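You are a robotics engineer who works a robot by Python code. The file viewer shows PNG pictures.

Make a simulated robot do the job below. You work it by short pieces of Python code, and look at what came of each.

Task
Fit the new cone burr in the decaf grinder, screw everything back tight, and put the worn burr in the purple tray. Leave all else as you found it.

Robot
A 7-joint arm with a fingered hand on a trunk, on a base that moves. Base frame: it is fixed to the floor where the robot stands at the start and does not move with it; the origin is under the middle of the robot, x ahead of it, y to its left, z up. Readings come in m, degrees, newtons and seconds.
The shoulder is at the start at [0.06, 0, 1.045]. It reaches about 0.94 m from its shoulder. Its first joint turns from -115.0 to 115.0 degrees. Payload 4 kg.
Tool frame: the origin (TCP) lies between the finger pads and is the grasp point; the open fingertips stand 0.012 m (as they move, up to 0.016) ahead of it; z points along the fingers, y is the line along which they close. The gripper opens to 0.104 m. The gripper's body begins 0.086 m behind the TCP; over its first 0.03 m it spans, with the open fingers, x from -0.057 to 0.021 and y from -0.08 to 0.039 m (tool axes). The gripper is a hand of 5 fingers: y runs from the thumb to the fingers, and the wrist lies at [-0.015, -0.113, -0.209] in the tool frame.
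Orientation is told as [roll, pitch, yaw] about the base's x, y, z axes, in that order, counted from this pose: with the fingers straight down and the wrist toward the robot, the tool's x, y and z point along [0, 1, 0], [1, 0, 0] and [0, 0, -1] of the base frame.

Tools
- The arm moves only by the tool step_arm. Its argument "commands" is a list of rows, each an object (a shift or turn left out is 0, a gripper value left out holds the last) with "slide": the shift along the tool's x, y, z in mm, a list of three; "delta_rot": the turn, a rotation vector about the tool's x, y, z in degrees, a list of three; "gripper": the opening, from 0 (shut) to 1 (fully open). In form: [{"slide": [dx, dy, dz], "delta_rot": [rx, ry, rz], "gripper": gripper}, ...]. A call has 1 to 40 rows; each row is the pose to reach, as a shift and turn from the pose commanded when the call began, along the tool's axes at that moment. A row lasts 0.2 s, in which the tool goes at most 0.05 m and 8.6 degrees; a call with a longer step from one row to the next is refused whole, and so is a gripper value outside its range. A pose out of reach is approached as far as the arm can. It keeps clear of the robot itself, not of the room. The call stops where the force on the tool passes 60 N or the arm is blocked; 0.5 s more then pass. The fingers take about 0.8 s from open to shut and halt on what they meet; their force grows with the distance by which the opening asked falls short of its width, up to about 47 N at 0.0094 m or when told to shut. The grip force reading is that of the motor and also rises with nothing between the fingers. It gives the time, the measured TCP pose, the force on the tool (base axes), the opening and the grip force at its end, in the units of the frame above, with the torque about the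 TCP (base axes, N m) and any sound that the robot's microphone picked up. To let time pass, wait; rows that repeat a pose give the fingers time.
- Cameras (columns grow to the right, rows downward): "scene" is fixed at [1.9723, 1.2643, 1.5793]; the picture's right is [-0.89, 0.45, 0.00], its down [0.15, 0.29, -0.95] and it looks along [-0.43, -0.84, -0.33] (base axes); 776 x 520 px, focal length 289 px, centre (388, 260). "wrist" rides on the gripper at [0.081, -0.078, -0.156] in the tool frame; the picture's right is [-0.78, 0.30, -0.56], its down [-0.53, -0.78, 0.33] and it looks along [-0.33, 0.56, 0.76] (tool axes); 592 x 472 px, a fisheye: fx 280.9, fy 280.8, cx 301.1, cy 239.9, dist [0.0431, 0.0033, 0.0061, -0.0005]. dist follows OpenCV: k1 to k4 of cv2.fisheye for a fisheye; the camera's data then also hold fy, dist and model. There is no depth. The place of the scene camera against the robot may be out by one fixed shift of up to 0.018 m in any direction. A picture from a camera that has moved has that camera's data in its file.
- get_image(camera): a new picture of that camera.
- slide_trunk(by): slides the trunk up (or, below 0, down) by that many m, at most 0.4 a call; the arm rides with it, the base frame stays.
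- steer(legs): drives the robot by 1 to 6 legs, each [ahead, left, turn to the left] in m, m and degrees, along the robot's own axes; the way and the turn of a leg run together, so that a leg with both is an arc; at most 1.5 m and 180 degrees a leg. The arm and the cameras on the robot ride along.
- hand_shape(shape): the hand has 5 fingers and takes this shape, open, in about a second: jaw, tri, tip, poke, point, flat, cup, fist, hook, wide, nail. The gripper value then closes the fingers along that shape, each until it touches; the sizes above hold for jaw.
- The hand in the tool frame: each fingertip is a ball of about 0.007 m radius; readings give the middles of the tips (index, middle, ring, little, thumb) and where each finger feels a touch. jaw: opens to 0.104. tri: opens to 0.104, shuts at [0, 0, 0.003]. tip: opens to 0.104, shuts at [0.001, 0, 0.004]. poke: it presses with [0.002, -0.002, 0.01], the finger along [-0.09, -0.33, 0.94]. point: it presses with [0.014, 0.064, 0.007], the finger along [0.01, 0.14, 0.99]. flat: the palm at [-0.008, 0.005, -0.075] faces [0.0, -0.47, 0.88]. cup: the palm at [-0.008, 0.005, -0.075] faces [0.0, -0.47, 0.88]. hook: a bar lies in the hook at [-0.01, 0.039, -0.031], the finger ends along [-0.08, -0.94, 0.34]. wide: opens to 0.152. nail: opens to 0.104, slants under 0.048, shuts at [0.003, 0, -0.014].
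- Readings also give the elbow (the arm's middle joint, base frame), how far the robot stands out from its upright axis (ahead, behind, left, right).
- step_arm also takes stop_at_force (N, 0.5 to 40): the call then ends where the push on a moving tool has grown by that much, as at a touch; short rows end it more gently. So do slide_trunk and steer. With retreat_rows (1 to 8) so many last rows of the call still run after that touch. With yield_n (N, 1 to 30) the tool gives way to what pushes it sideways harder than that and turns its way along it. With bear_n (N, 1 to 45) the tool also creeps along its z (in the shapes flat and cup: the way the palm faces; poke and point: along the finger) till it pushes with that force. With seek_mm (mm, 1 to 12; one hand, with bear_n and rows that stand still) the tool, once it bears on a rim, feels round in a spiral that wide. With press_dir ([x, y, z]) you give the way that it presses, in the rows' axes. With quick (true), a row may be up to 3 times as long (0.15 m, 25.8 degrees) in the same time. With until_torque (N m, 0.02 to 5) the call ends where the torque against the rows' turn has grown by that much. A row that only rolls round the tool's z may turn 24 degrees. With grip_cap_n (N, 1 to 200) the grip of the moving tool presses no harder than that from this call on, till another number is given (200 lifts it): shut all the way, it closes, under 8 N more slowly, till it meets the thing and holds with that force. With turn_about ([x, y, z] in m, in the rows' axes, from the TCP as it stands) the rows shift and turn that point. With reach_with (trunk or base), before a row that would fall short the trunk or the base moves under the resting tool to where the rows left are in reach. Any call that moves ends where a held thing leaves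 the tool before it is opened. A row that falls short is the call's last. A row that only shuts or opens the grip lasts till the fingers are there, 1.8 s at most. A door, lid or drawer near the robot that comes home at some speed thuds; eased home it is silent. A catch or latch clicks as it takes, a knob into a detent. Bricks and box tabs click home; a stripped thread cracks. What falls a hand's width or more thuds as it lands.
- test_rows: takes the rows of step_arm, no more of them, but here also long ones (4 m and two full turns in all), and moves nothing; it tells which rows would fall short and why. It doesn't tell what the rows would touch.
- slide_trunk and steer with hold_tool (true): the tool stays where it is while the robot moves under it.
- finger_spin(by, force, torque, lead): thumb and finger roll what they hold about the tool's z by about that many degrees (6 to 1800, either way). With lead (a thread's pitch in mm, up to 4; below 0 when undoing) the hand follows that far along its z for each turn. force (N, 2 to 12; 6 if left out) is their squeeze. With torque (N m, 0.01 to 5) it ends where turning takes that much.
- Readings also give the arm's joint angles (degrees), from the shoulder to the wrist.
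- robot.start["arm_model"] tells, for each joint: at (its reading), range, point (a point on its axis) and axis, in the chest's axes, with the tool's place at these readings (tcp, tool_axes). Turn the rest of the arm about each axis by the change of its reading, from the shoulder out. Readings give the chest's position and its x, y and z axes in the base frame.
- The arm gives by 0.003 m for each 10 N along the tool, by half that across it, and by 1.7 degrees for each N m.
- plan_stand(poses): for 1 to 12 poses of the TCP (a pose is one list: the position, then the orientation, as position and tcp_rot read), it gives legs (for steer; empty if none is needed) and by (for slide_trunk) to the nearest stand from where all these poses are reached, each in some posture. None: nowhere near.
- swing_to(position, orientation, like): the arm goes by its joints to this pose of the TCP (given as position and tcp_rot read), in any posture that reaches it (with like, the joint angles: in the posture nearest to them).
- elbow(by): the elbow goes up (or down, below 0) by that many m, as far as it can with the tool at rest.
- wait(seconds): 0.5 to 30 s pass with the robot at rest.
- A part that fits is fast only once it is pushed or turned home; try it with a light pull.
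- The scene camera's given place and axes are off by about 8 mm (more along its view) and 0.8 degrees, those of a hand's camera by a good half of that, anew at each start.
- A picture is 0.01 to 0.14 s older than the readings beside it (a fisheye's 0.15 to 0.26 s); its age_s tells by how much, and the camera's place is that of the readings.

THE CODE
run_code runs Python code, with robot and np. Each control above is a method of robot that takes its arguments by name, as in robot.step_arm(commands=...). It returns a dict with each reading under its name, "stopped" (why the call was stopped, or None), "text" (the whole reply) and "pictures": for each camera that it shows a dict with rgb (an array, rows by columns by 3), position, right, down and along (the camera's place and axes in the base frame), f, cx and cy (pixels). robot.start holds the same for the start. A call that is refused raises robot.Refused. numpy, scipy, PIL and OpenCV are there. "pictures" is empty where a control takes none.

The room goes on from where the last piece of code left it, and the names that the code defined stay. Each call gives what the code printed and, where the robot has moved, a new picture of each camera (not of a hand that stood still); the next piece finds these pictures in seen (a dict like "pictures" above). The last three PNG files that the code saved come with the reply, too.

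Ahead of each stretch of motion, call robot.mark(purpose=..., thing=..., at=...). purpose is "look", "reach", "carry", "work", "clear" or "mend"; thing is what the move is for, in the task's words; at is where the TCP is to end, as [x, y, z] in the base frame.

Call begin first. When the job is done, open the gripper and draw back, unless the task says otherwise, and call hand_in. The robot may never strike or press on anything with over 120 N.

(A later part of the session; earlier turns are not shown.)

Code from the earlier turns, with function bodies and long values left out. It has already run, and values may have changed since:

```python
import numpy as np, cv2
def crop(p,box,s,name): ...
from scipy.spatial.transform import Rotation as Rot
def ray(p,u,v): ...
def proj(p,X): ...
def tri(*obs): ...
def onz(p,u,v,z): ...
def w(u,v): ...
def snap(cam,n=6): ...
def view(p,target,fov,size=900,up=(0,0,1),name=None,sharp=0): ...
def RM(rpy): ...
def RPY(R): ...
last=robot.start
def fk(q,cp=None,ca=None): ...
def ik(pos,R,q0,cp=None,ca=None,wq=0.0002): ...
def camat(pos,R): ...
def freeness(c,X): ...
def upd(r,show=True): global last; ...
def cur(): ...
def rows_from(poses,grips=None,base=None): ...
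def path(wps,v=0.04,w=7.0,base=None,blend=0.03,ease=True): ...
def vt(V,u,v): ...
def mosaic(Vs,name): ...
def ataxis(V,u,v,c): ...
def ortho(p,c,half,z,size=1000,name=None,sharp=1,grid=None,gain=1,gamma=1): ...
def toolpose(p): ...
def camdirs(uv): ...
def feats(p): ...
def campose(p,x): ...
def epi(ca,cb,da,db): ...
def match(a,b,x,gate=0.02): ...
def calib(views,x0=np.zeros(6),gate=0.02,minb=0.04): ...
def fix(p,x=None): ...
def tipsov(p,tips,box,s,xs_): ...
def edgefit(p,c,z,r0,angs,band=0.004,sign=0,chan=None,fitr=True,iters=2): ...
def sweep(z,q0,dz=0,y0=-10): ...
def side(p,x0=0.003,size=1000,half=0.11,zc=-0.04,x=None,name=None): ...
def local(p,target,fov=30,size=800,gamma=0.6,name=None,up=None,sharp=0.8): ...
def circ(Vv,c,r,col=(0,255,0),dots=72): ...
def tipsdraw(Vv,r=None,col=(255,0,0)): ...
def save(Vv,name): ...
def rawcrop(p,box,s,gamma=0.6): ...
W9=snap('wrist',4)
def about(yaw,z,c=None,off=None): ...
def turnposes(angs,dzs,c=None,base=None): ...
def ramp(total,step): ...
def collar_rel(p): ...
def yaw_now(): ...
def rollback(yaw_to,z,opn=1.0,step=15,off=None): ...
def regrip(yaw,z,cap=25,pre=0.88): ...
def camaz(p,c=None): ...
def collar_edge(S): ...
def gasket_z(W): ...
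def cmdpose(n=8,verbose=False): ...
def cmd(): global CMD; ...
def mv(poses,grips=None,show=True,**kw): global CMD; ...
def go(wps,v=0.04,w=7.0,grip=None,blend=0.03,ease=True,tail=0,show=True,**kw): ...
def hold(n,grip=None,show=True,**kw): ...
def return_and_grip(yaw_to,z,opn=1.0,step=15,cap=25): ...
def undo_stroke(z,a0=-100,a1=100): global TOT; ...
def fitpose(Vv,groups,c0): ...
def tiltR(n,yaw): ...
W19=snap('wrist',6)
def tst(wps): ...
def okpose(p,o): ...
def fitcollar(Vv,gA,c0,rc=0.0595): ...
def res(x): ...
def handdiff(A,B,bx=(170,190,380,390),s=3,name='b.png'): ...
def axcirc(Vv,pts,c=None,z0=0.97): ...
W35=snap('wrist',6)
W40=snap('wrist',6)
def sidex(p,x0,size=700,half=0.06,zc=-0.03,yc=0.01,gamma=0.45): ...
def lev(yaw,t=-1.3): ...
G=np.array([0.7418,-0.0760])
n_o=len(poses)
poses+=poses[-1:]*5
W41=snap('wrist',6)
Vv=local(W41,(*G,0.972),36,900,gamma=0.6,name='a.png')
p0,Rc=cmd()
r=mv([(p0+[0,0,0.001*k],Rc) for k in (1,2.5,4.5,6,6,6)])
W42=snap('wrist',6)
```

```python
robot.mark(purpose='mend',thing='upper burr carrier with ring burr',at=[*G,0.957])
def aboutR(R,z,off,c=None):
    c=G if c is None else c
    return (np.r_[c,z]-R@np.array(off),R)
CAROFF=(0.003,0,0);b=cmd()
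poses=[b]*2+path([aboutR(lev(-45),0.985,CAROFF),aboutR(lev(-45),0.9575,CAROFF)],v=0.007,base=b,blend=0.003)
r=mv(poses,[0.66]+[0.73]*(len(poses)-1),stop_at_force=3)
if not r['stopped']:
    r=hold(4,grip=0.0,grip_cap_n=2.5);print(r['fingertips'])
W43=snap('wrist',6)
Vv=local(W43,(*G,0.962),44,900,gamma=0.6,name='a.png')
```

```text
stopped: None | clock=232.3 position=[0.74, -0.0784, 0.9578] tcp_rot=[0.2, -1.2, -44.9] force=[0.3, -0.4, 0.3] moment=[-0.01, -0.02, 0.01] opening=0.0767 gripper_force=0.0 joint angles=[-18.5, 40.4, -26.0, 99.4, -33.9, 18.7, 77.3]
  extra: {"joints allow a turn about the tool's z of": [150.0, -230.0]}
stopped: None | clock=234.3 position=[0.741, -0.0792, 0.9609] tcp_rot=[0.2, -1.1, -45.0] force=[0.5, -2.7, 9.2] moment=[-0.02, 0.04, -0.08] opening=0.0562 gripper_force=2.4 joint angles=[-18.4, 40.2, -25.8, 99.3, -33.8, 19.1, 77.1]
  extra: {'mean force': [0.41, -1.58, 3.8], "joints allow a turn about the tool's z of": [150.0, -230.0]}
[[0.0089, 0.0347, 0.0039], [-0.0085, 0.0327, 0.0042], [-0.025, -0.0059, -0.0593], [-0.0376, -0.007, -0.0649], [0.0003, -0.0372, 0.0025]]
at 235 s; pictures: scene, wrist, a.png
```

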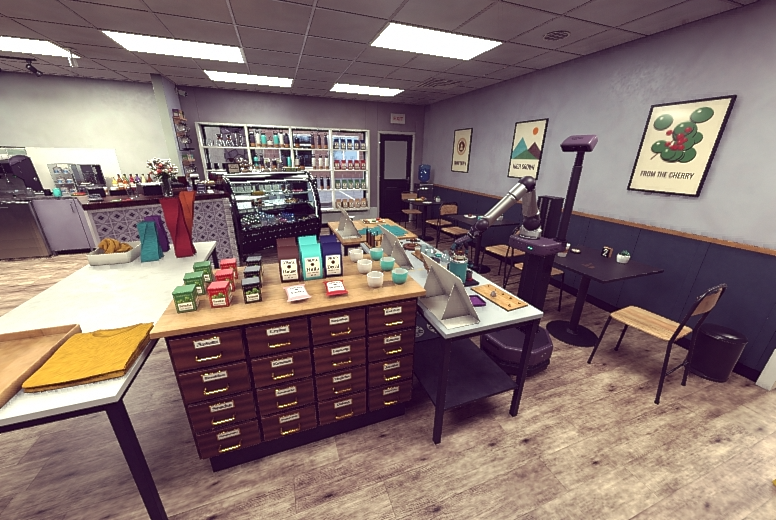

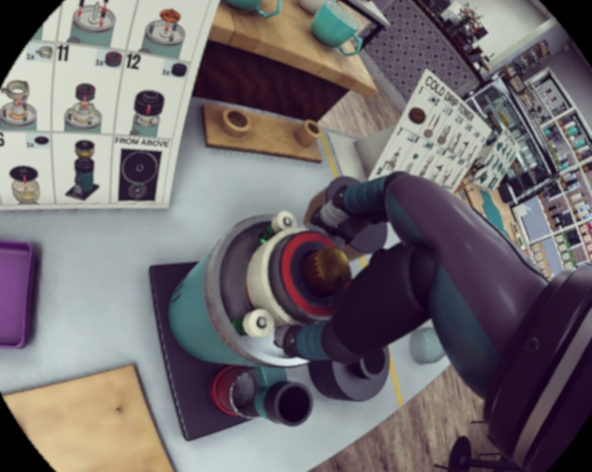

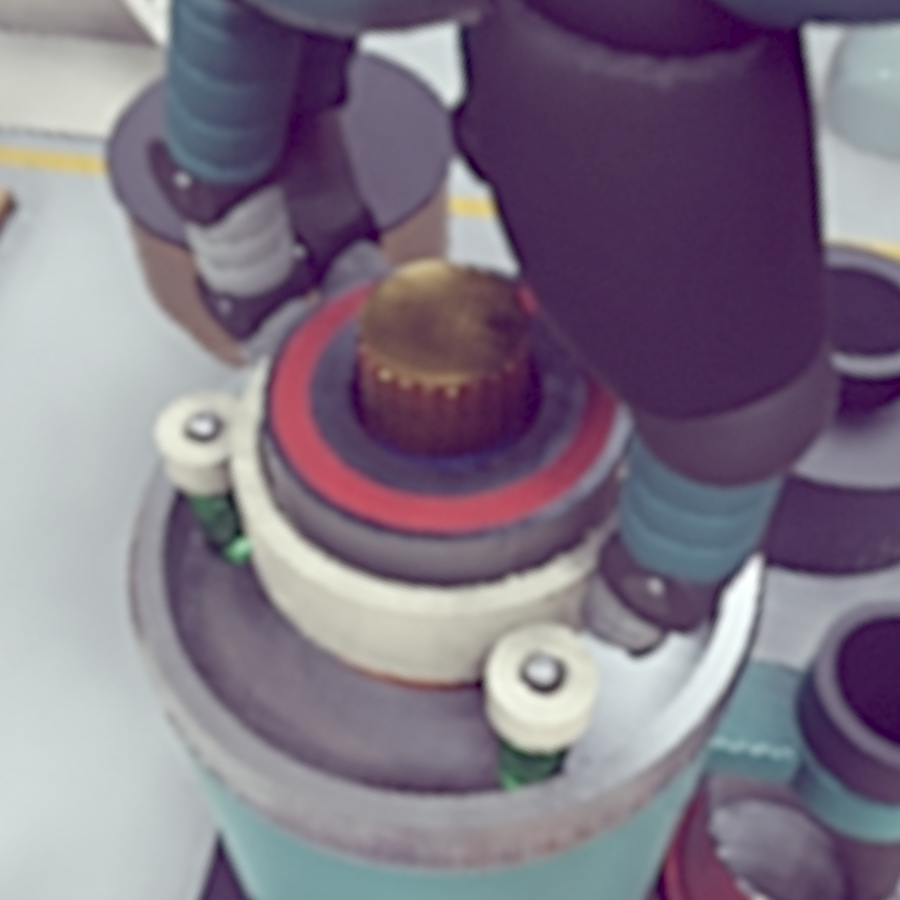

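```python
robot.mark(purpose='mend',thing='upper burr carrier with ring burr',at=[*G,0.960])
CAROFF=(0.002,0,0);CY=-43;b=cmd()
poses=[b]*2+path([aboutR(lev(CY),1.008,CAROFF)],v=0.02,base=b)
r=mv(poses,[0.70]+[0.76]*(len(poses)-1))
r=upd(robot.hand_shape(shape='jaw'),False)
r=go([aboutR(lev(CY),0.9615,CAROFF)],v=0.008,grip=0.76,stop_at_force=3);print(r['fingertips'])
if not r['stopped']:
    r=hold(4,grip=0.0,grip_cap_n=3);print(r['fingertips'])
W43=snap('wrist',6)
Vv=local(W43,(*G,0.962),44,900,gamma=0.6,name='a.png')
```

```text
stopped: None | clock=237.1 position=[0.7401, -0.0778, 1.0088] tcp_rot=[-0.1, -1.3, -42.8] force=[0.0, -0.3, 0.0] moment=[-0.03, 0.0, 0.03] opening=0.0786 gripper_force=0.1 joint angles=[-15.8, 33.4, -22.4, 98.8, -32.7, 24.1, 69.9]
  extra: {"joints allow a turn about the tool's z of": [140.0, -190.0]}
stopped: None | clock=240.5 position=[0.7413, -0.0781, 0.9609] tcp_rot=[0.0, -1.3, -42.8] force=[0.1, -0.3, -0.9] moment=[0.02, 0.02, 0.0] opening=0.0799 gripper_force=0.0 joint angles=[-18.2, 39.9, -25.8, 99.7, -33.5, 17.7, 74.7]
  extra: {"joints allow a turn about the tool's z of": [150.0, -220.0]}
[[0.0053, 0.0469, 0.0036], [-0.0104, 0.0466, 0.0039], [-0.0281, 0.0467, 0.0001], [-0.0428, 0.048, -0.0156], [0.0001, -0.0481, 0.0031]]
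stopped: None | clock=242.7 position=[0.7405, -0.0768, 0.961] tcp_rot=[-0.1, -1.1, -42.9] force=[0.7, -0.7, 6.7] moment=[-0.01, 0.03, -0.04] opening=0.0571 gripper_force=3.2 joint angles=[-18.1, 39.8, -25.5, 99.6, -33.4, 18.0, 74.5]
  extra: {'mean force': [0.17, -0.91, 2.67], "joints allow a turn about the tool's z of": [150.0, -220.0]}
[[0.0056, 0.0394, 0.0044], [-0.0121, 0.0353, 0.004], [-0.0277, 0.0298, 0.0004], [-0.0427, 0.0317, -0.0118], [-0.0001, -0.0358, 0.0028]]
at 243 s; pictures: scene, wrist, a.png
```

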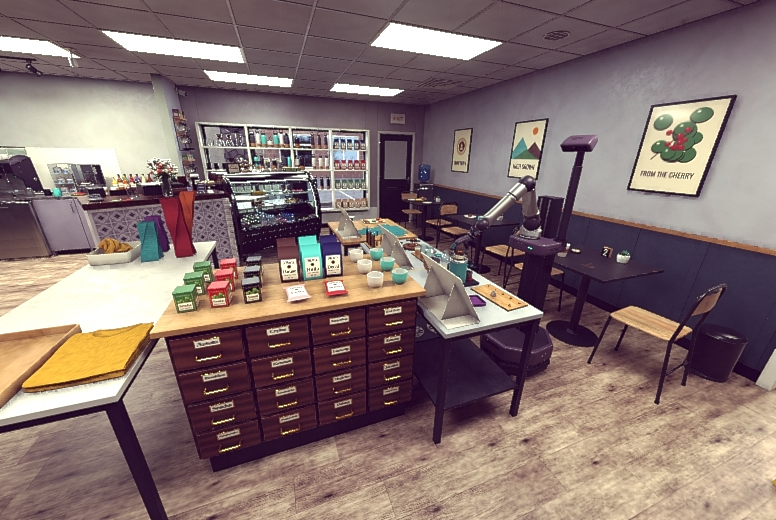

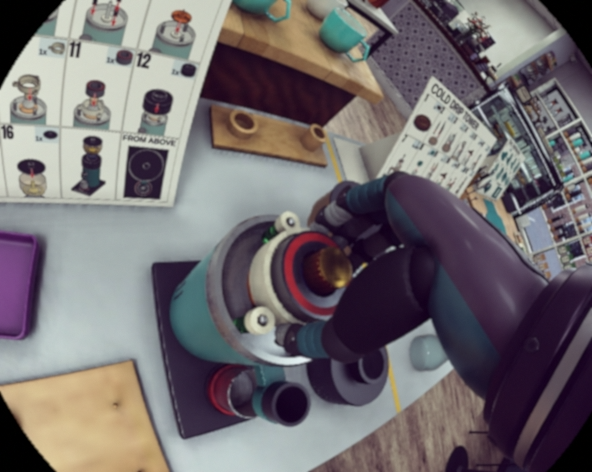

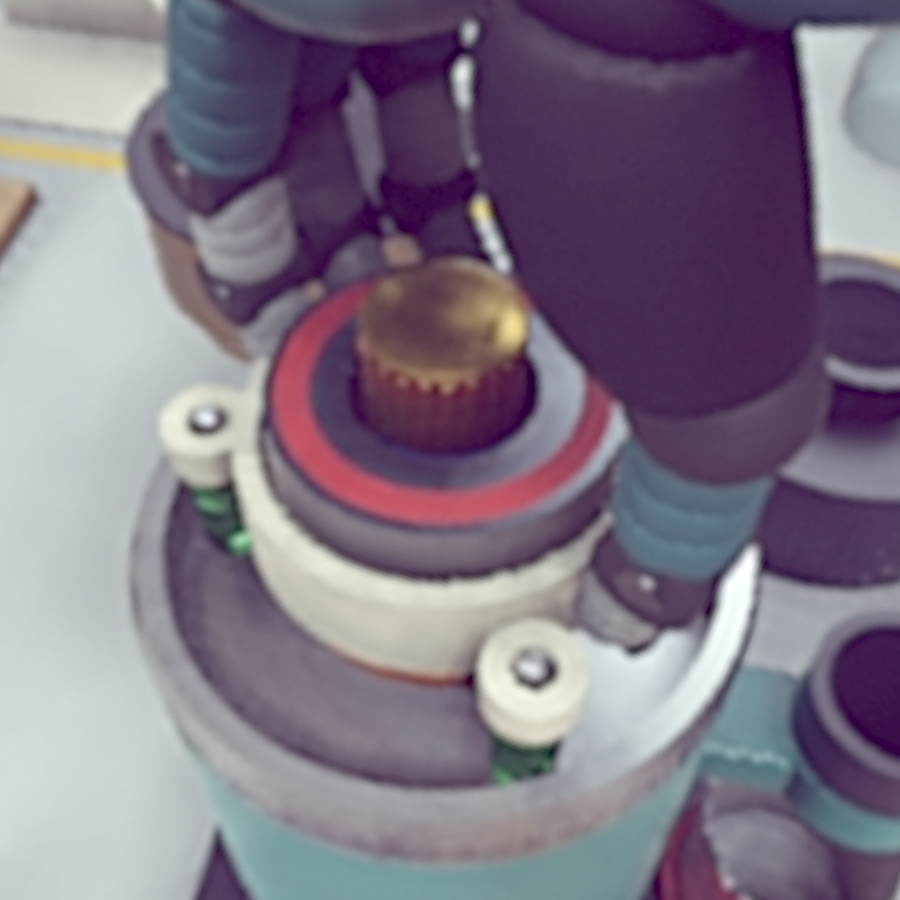

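```python
ims=[]
for i in range(4):
    r=upd(robot.wait(seconds=0.5),False)
    print(r['clock'],r['position'],r['force'],r['moment'],r['opening'],r['gripper_force'],r.get('touch'),[t[1] for t in r['fingertips']],{k:v for k,v in r.items() if k not in robot.start and k!='touch' and 'joints' not in k})
    ims.append(snap('wrist',3))
bx=(235,200,365,350)
mosaic([rawcrop({'rgb':np.clip(128+4*(ims[i]['fl']-ims[0]['fl']),0,255).astype(np.uint8)},bx,4,1) for i in (1,2,3)],'a.png')
```

```text
243.2 [0.7403, -0.0769, 0.961] [0.1, -0.8, 2.5] [0.04, 0.06, 0.0] 0.058 3.2 [None, None, None, None, [0.0009, -0.0315, 0.003]] [0.0394, 0.0358, 0.0298, 0.0327, -0.0358] {'mean force': [0.24, -1.01, 5.55]}
243.7 [0.7403, -0.0769, 0.961] [0.9, -0.3, 4.5] [0.0, 0.02, -0.02] 0.058 3.3 None [0.0394, 0.0358, 0.0298, 0.0327, -0.0358] {'mean force': [-0.41, -0.52, 5.71]}
244.2 [0.7402, -0.0769, 0.961] [-0.2, -1.2, 6.0] [-0.01, 0.07, -0.06] 0.058 3.0 [None, None, None, None, [0.0013, -0.0318, 0.003]] [0.0394, 0.0358, 0.0298, 0.0327, -0.0358] {'mean force': [0.29, -1.34, 5.7]}
244.8 [0.7402, -0.0769, 0.961] [1.1, -1.6, 7.1] [0.03, 0.06, -0.01] 0.058 3.0 None [0.0394, 0.0358, 0.0298, 0.0327, -0.0358] {'mean force': [0.31, -1.15, 5.74]}
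at 245 s; pictures: scene, wrist, a.png
```

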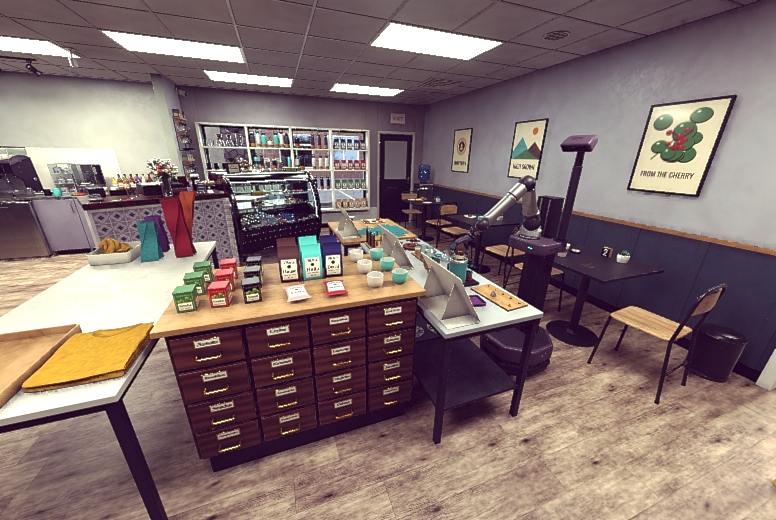

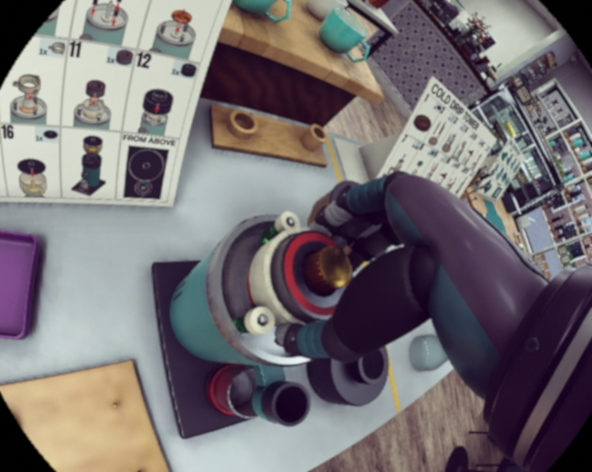

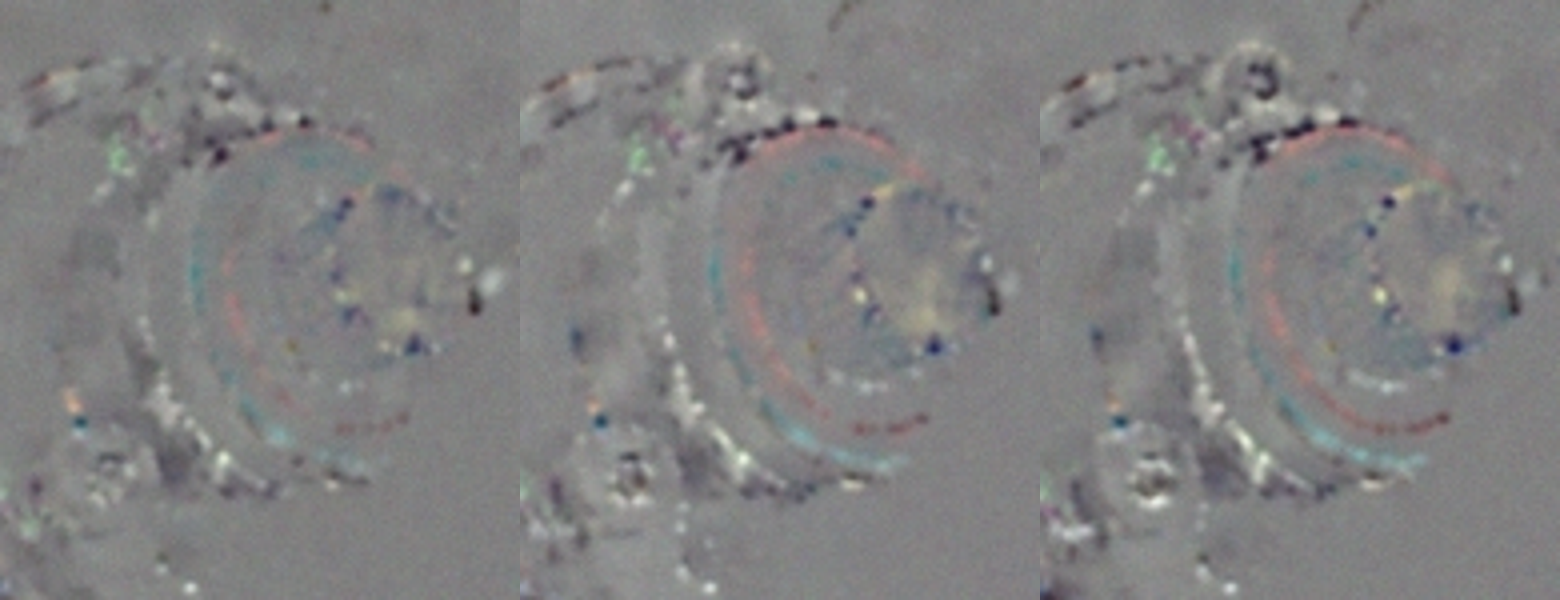

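```python
r=go([aboutR(lev(CY),0.9685,CAROFF)],v=0.003,tail=3,grip=0.0,grip_cap_n=3);print(r['fingertips'])
W44=snap('wrist',6)
Vv=local(W44,(*G,0.962),44,900,gamma=0.6);mosaic([local(W43,(*G,0.962),44,900,gamma=0.6),Vv],'a.png')
```

```text
stopped: None | clock=246.2 position=[0.7403, -0.079, 0.9705] tcp_rot=[-0.1, -1.2, -42.9] force=[-0.3, -0.9, 5.6] moment=[-0.06, 0.0, -0.07] opening=0.0585 gripper_force=3.1 joint angles=[-17.9, 38.6, -25.3, 99.6, -33.3, 18.9, 73.8]
  extra: {'mean force': [0.59, -0.94, 3.19], 'touch': [None, None, None, None, [0.0011, -0.032, 0.0031]], "joints allow a turn about the tool's z of": [150.0, -220.0]}
[[0.0056, 0.0394, 0.0044], [-0.0112, 0.0358, 0.0037], [-0.0277, 0.0298, 0.0004], [-0.0427, 0.0327, -0.0115], [0.0009, -0.0357, 0.0029]]
at 246 s; pictures: scene, wrist, a.png
```

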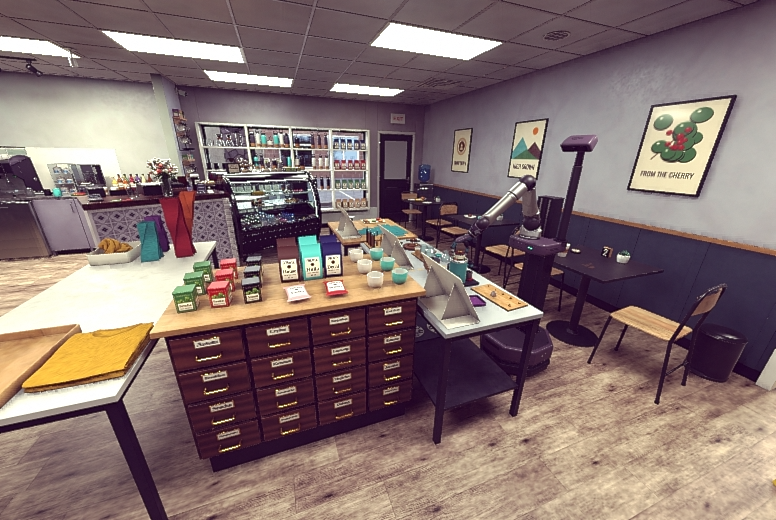

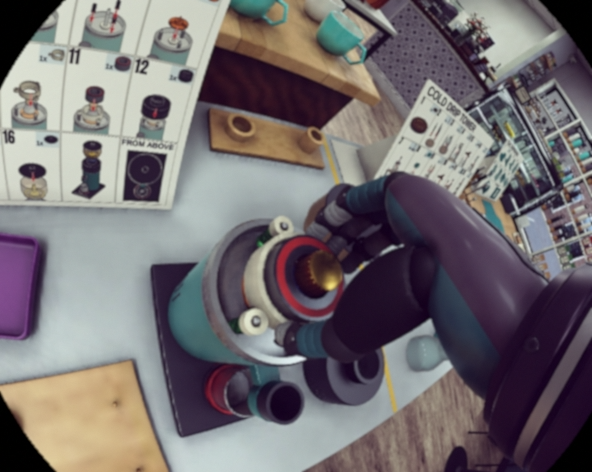

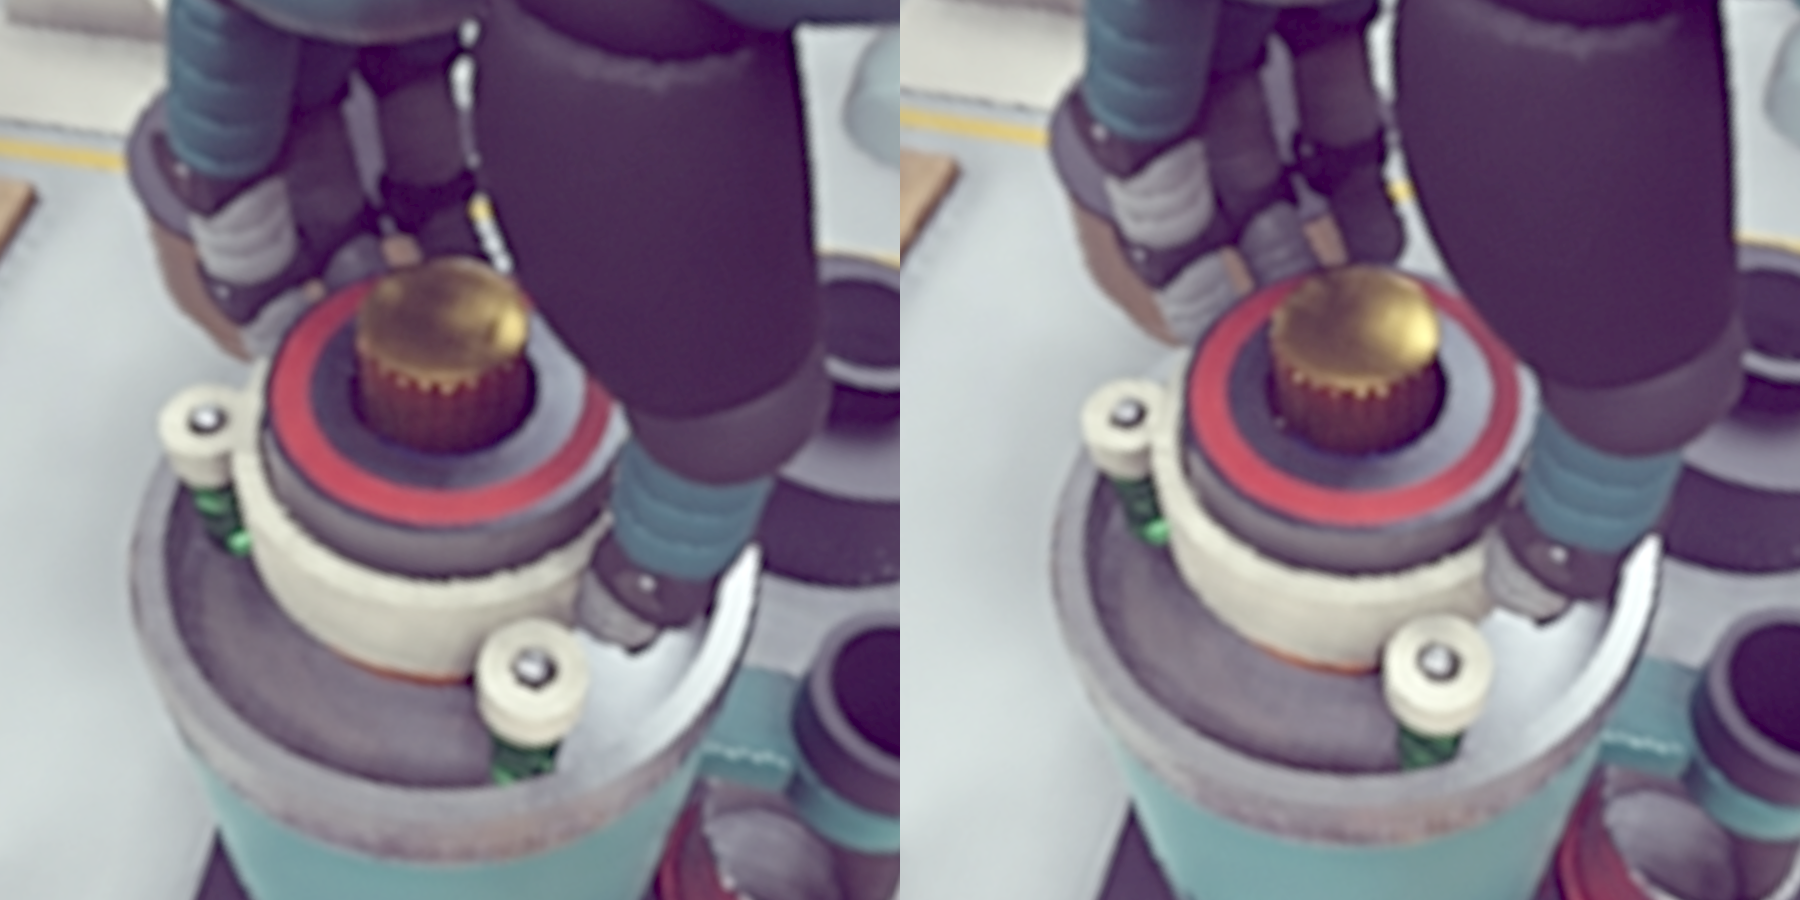

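```python
import inspect
print(last['text'])
w=robot.get_image(camera='wrist'); s=robot.get_image(camera='scene')
from PIL import Image
Image.fromarray(w['pictures']['wrist']['rgb']).resize((1184,944),Image.LANCZOS).save('w.png')
Image.fromarray(s['pictures']['scene']['rgb']).resize((1552,1040),Image.LANCZOS).save('s.png')
```

```text
clock: 246.2
position: [0.7403, -0.079, 0.9705]
tcp_rot: [-0.1, -1.2, -42.9]
force: [-0.3, -0.9, 5.6]
mean force: [0.59, -0.94, 3.19]
moment: [-0.06, 0.0, -0.07]
opening: 0.0585
gripper_force: 3.1
shape: jaw
fingertips: [[0.0056, 0.0394, 0.0044], [-0.0112, 0.0358, 0.0037], [-0.0277, 0.0298, 0.0004], [-0.0427, 0.0327, -0.0115], [0.0009, -0.0357, 0.0029]]
touch: [-, -, -, -, [0.0011, -0.032, 0.0031]]
joint angles: [-17.9, 38.6, -25.3, 99.6, -33.3, 18.9, 73.8]
elbow: [0.4006, 0.067, 1.4193]
joints allow a turn about the tool's z of: [150.0, -220.0]
trunk travel left (down, up): [-0.725, 0.265]
robot x, y, heading: [0.131, 0.0033, -0.1]
stands out: [0.661, 0.276, 0.276, 0.276]
chest position: [0.1324, 0.0007, 1.1444]
chest axes: [[1.0, 0.0007, -0.0014], [-0.0007, 1.0, -0.0007], [0.0014, 0.0007, 1.0]]
at 246 s; pictures: w.png, s.png
```

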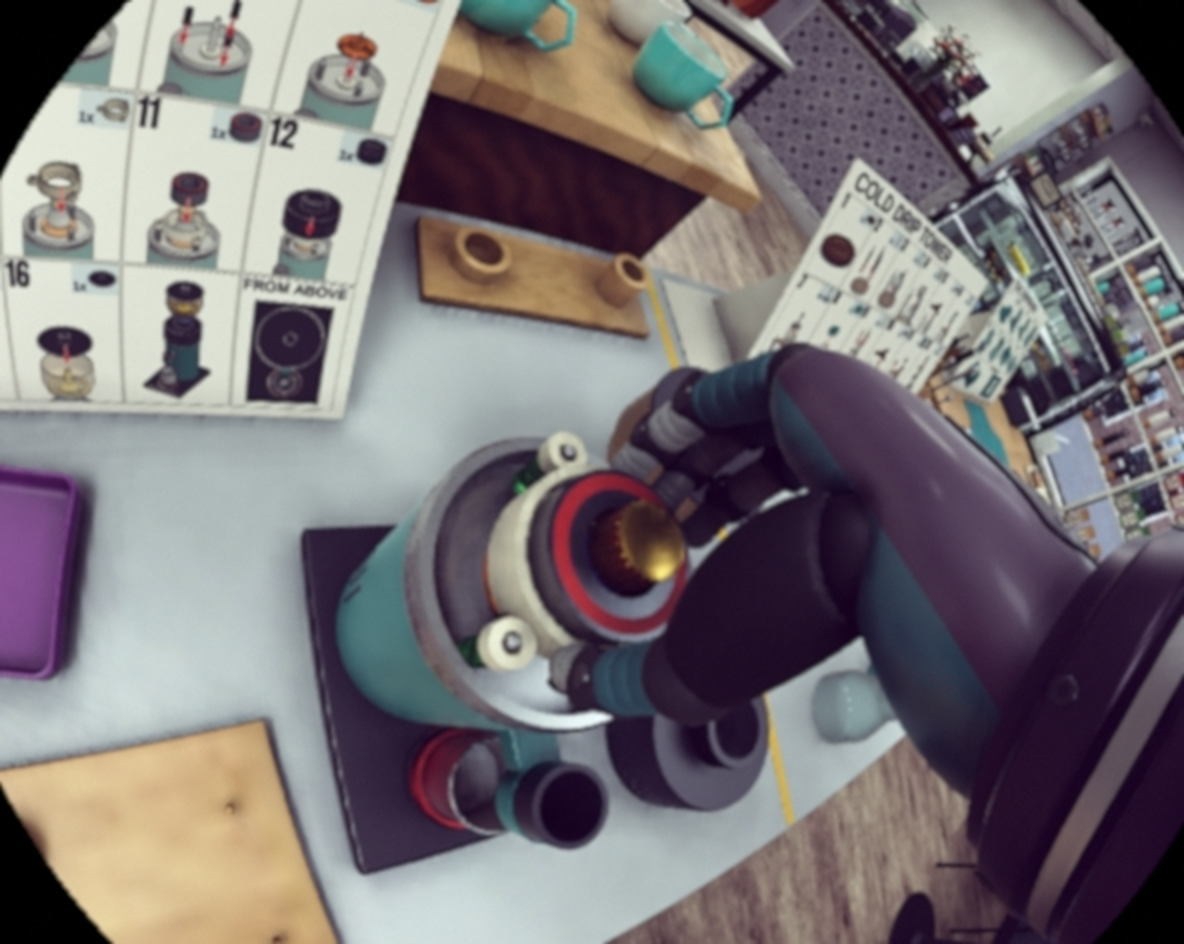

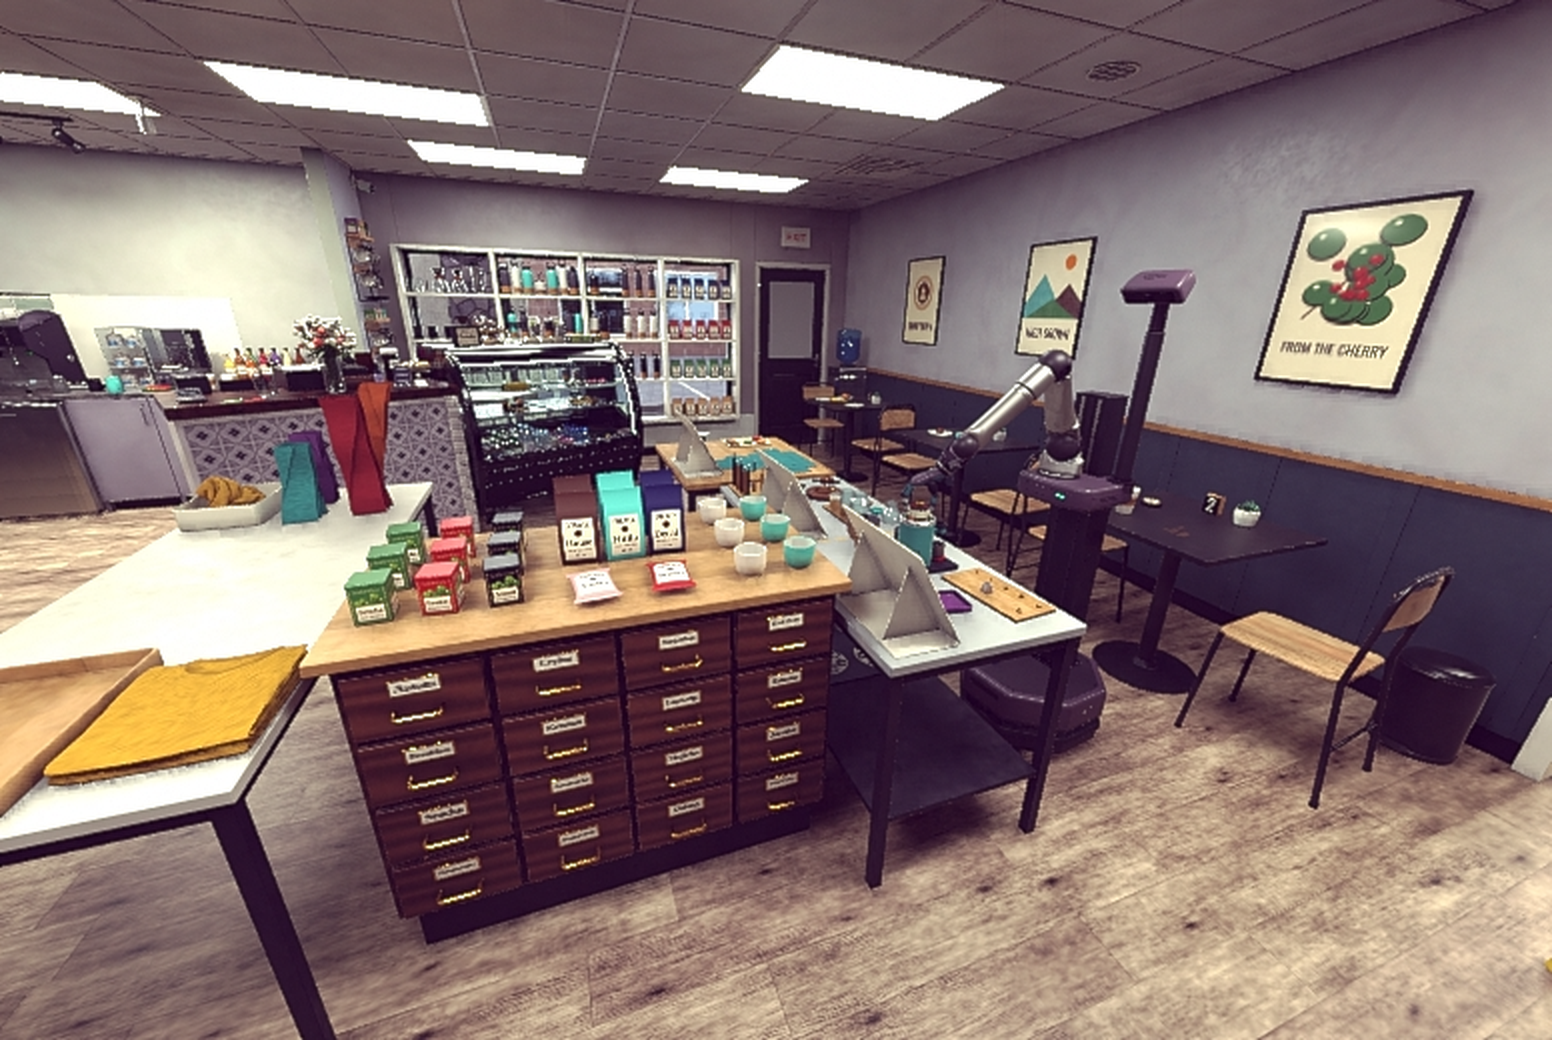

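```python
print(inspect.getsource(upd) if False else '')
for i in range(5):
    r=robot.wait(seconds=0.5)
    print(r['clock'],r['force'],r.get('mean force'),r['moment'],r['opening'],r['gripper_force'])
    print('   tips',r['fingertips']); print('   touch',r['touch'])
upd(r,False)
W45=snap('wrist',6)
V=local(fix(W45),[0.7418,-0.076,0.965],fov=42,size=1000,gamma=0.6,name='a.png')
```

```text
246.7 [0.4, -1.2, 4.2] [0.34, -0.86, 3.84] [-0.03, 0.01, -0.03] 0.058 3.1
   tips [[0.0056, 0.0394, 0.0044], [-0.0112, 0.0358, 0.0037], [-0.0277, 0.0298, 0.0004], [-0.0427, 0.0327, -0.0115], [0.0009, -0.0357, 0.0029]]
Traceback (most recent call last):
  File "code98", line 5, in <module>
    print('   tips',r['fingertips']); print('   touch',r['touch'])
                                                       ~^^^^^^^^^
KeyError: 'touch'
at 247 s; pictures: scene, wrist
```

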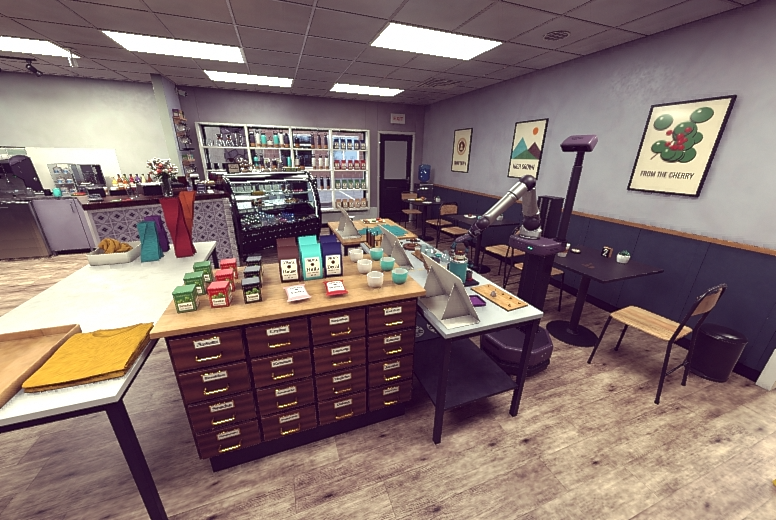

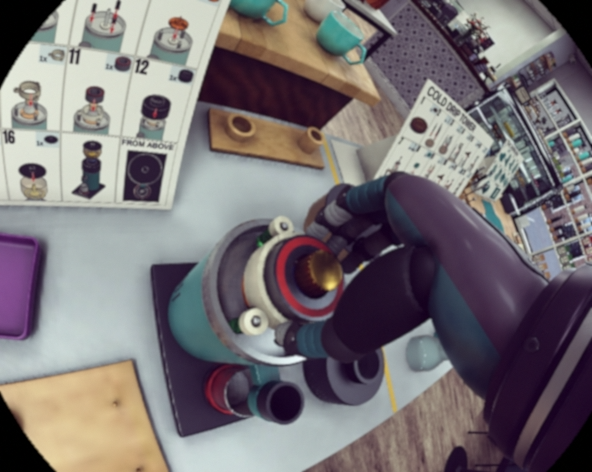

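```python
print(r.keys())
print(r['text'])
upd(r,False)
W45=snap('wrist',8)
V=local(fix(W45),[0.7418,-0.076,0.965],fov=42,size=1000,gamma=0.6,name='a.png')
```

```text
dict_keys(['stopped', 'text', 'clock', 'position', 'tcp_rot', 'force', 'mean force', 'moment', 'opening', 'gripper_force', 'shape', 'fingertips', 'joint angles', 'elbow', 'trunk travel left (down, up)', 'robot x, y, heading', 'stands out', 'chest position', 'chest axes', 'pictures'])
clock: 246.7
position: [0.7402, -0.0789, 0.9703]
tcp_rot: [-0.1, -1.2, -42.9]
force: [0.4, -1.2, 4.2]
mean force: [0.34, -0.86, 3.84]
moment: [-0.03, 0.01, -0.03]
opening: 0.058
gripper_force: 3.1
shape: jaw
fingertips: [[0.0056, 0.0394, 0.0044], [-0.0112, 0.0358, 0.0037], [-0.0277, 0.0298, 0.0004], [-0.0427, 0.0327, -0.0115], [0.0009, -0.0357, 0.0029]]
joint angles: [-17.9, 38.7, -25.3, 99.6, -33.3, 18.9, 73.8]
elbow: [0.4006, 0.067, 1.4193]
trunk travel left (down, up): [-0.725, 0.265]
robot x, y, heading: [0.131, 0.0033, -0.1]
stands out: [0.661, 0.276, 0.276, 0.276]
chest position: [0.1324, 0.0007, 1.1444]
chest axes: [[1.0, 0.0007, -0.0014], [-0.0007, 1.0, -0.0007], [0.0014, 0.0007, 1.0]]
at 247 s; pictures: a.png
```

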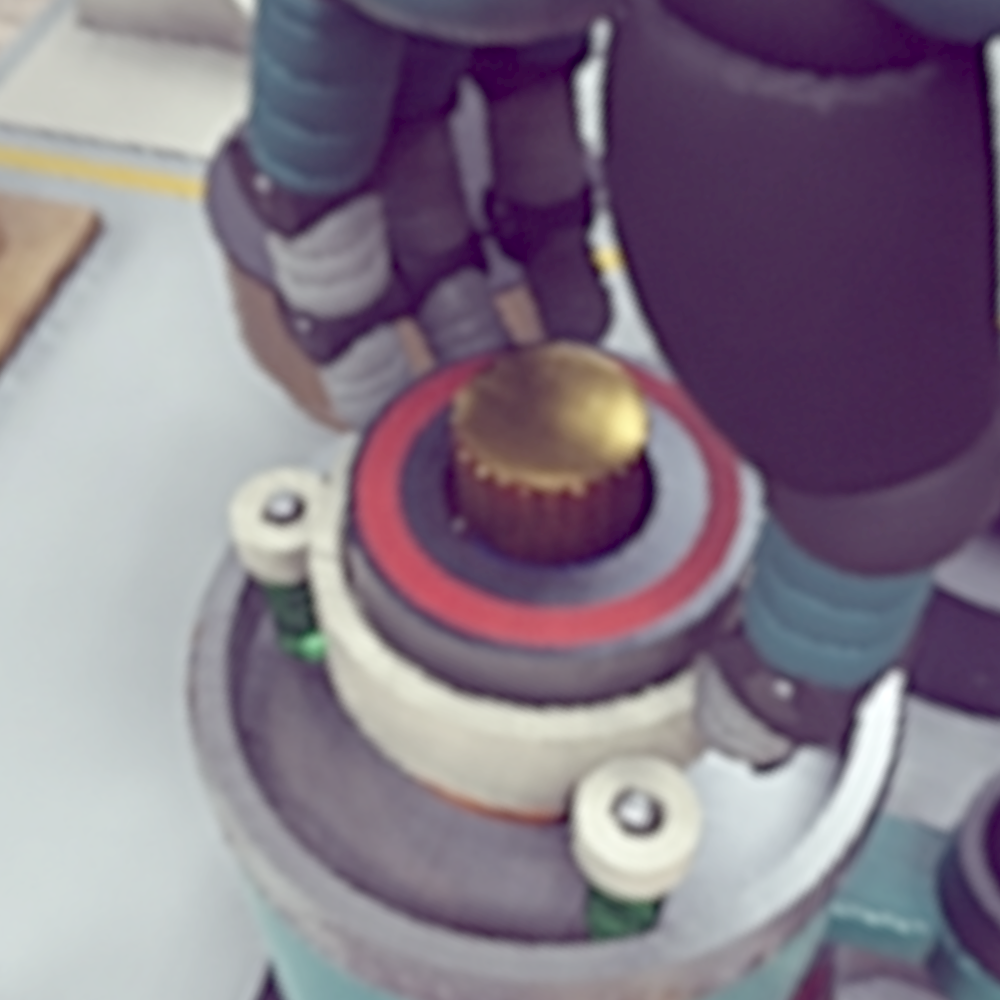

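```python
import cv2
V=local(W45,[0.7418,-0.076,0.965],fov=40,size=1100,gamma=0.55)
V['rgb']=np.ascontiguousarray(V['rgb'])
circ(V,[G[0],G[1],0.978],0.028,(0,255,0))
circ(V,[G[0],G[1],0.969],0.0335,(0,255,255))
circ(V,[G[0],G[1],0.948],0.0335,(0,0,255))
circ(V,[G[0],G[1],0.993],0.0126,(255,0,255),36)
circ(V,[G[0],G[1],0.9445],0.0485,(255,255,0))
tipsdraw(V)
save(V,'a.png')
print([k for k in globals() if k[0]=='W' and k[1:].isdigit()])
for k in ['W%d'%i for i in range(30,46)]:
    if k in globals():
        t,R=toolpose(globals()[k]); print(k,np.round(t,4),np.round(RPY(R),1))
```

```text
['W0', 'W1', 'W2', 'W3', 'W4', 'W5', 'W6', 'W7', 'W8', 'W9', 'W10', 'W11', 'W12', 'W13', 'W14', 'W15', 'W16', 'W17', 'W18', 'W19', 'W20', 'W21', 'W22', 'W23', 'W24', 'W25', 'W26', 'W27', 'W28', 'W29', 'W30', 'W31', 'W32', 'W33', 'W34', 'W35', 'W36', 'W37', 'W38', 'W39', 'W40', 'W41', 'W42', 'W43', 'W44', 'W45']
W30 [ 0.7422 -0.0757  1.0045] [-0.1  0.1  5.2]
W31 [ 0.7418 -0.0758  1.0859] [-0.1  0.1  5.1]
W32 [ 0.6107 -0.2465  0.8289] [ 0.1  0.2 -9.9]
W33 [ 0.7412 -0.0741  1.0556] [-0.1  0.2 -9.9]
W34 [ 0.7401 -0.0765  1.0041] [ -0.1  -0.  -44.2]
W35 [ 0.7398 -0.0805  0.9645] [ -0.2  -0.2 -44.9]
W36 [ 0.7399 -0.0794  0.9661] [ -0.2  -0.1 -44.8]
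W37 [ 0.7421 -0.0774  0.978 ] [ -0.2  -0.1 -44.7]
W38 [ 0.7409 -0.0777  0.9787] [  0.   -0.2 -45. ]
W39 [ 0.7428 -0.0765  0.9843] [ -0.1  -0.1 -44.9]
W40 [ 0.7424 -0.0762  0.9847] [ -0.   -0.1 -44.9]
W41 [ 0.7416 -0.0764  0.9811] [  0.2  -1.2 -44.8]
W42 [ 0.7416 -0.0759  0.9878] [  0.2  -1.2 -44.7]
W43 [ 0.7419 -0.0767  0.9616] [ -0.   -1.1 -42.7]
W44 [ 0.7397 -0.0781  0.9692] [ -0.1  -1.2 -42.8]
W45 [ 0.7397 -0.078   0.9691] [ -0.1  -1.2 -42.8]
at 247 s; pictures: a.png
```

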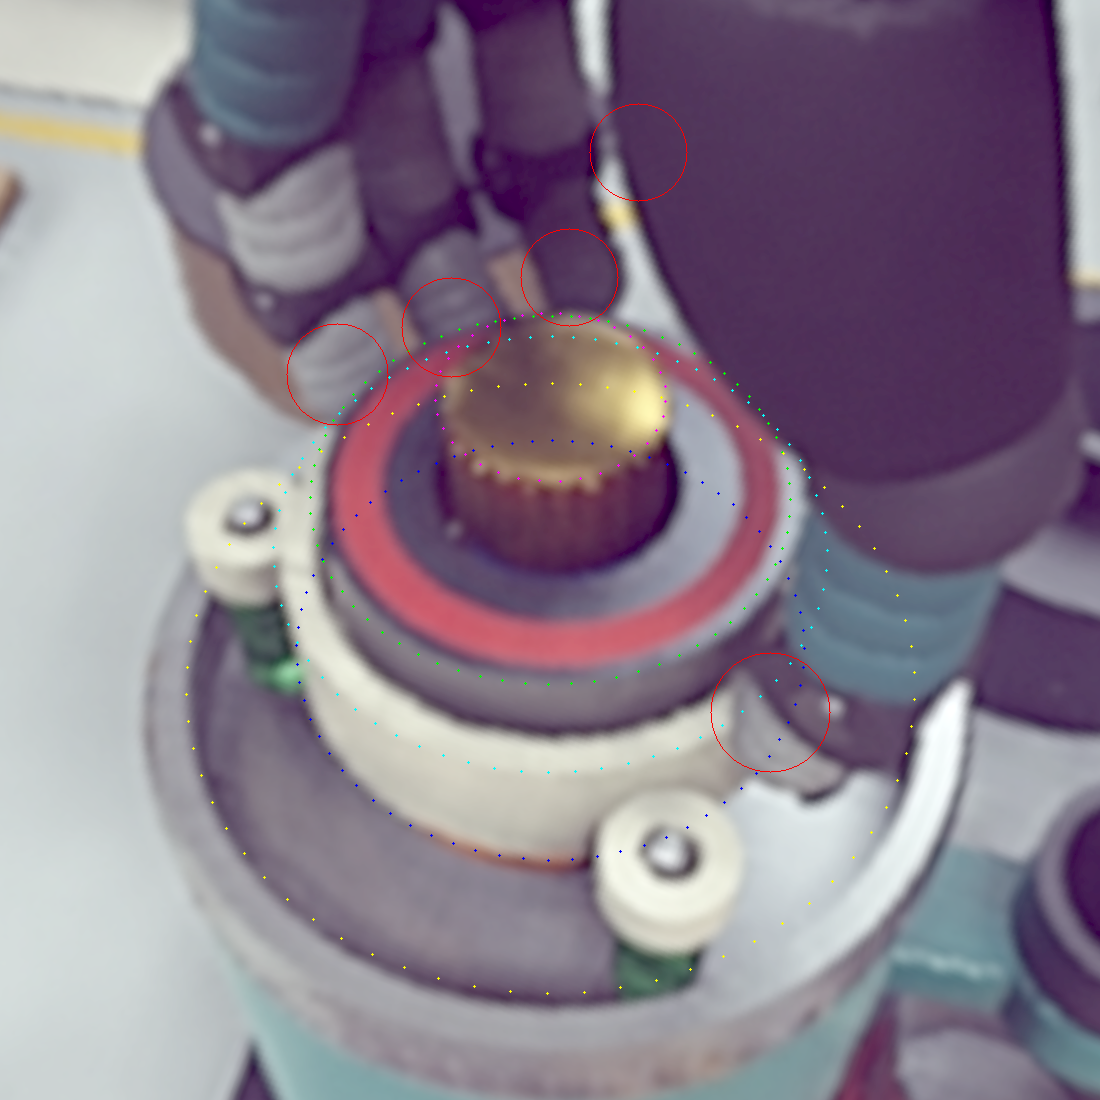

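```python
def rad(r=None,c=None):
    r=r or last; c=G if c is None else c
    t=np.array(r['position']); R=RM(r['tcp_rot'])
    out=[]
    for nm,p in zip('IMRLT',r['fingertips']):
        X=t+R@np.array(p); out.append('%s r=%.4f z=%.4f'%(nm,np.hypot(*(X[:2]-c[:2])),X[2]))
    print(' | '.join(out))
    for l in r['text'].split('\n'):
        if l.startswith(('touch','sound','stopped','mean','force','opening','gripper_force','moment','position')): print('   ',l)
R=lev(-43); R=R if np.ndim(R)==2 else RM(R)
p=np.array([G[0],G[1],0.9745])+0.001*R[:,0]
robot.mark(purpose='mend',thing='ring burr',at=p.tolist())
CMD=None
hold(2,grip=0.70,show=False)
go([(p,R)],v=0.004,grip=0.70,tail=1,show=False); rad()
robot.mark(purpose='reach',thing='ring burr',at=p.tolist())
hold(3,grip=0.0,grip_cap_n=5.5,show=False); rad()
W46=snap('wrist',6)
V=local(W46,[0.7418,-0.076,0.965],fov=40,size=900,gamma=0.55); V['rgb']=np.ascontiguousarray(V['rgb']); tipsdraw(V); save(V,'a.png')
```

```text
I r=0.0428 z=0.9720 | M r=0.0440 z=0.9715 | R r=0.0503 z=0.9765 | L r=0.0597 z=0.9892 | T r=0.0442 z=0.9711
    position: [0.7425, -0.0747, 0.9751]
    force: [0.1, 0.2, 0.1]
    moment: [0.01, -0.02, -0.01]
    opening: 0.0741
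    gripper_force: 0.0
I r=0.0322 z=0.9745 | M r=0.0352 z=0.9740 | R r=0.0320 z=0.9765 | L r=0.0445 z=0.9901 | T r=0.0305 z=0.9741
    position: [0.7421, -0.0744, 0.9775]
    force: [-1.4, -0.1, 10.1]
    mean force: [0.63, -0.63, 4.9]
    moment: [0.03, 0.08, -0.02]
    opening: 0.0465
    gripper_force: 0.1
    touch: [[0.006, 0.0307, 0.0102], [-0.01, 0.0325, 0.0109], [-0.0241, 0.0173, 0.0053], -, [-0.0013, -0.0292, 0.0078]]
at 251 s; pictures: scene, wrist, a.png
```

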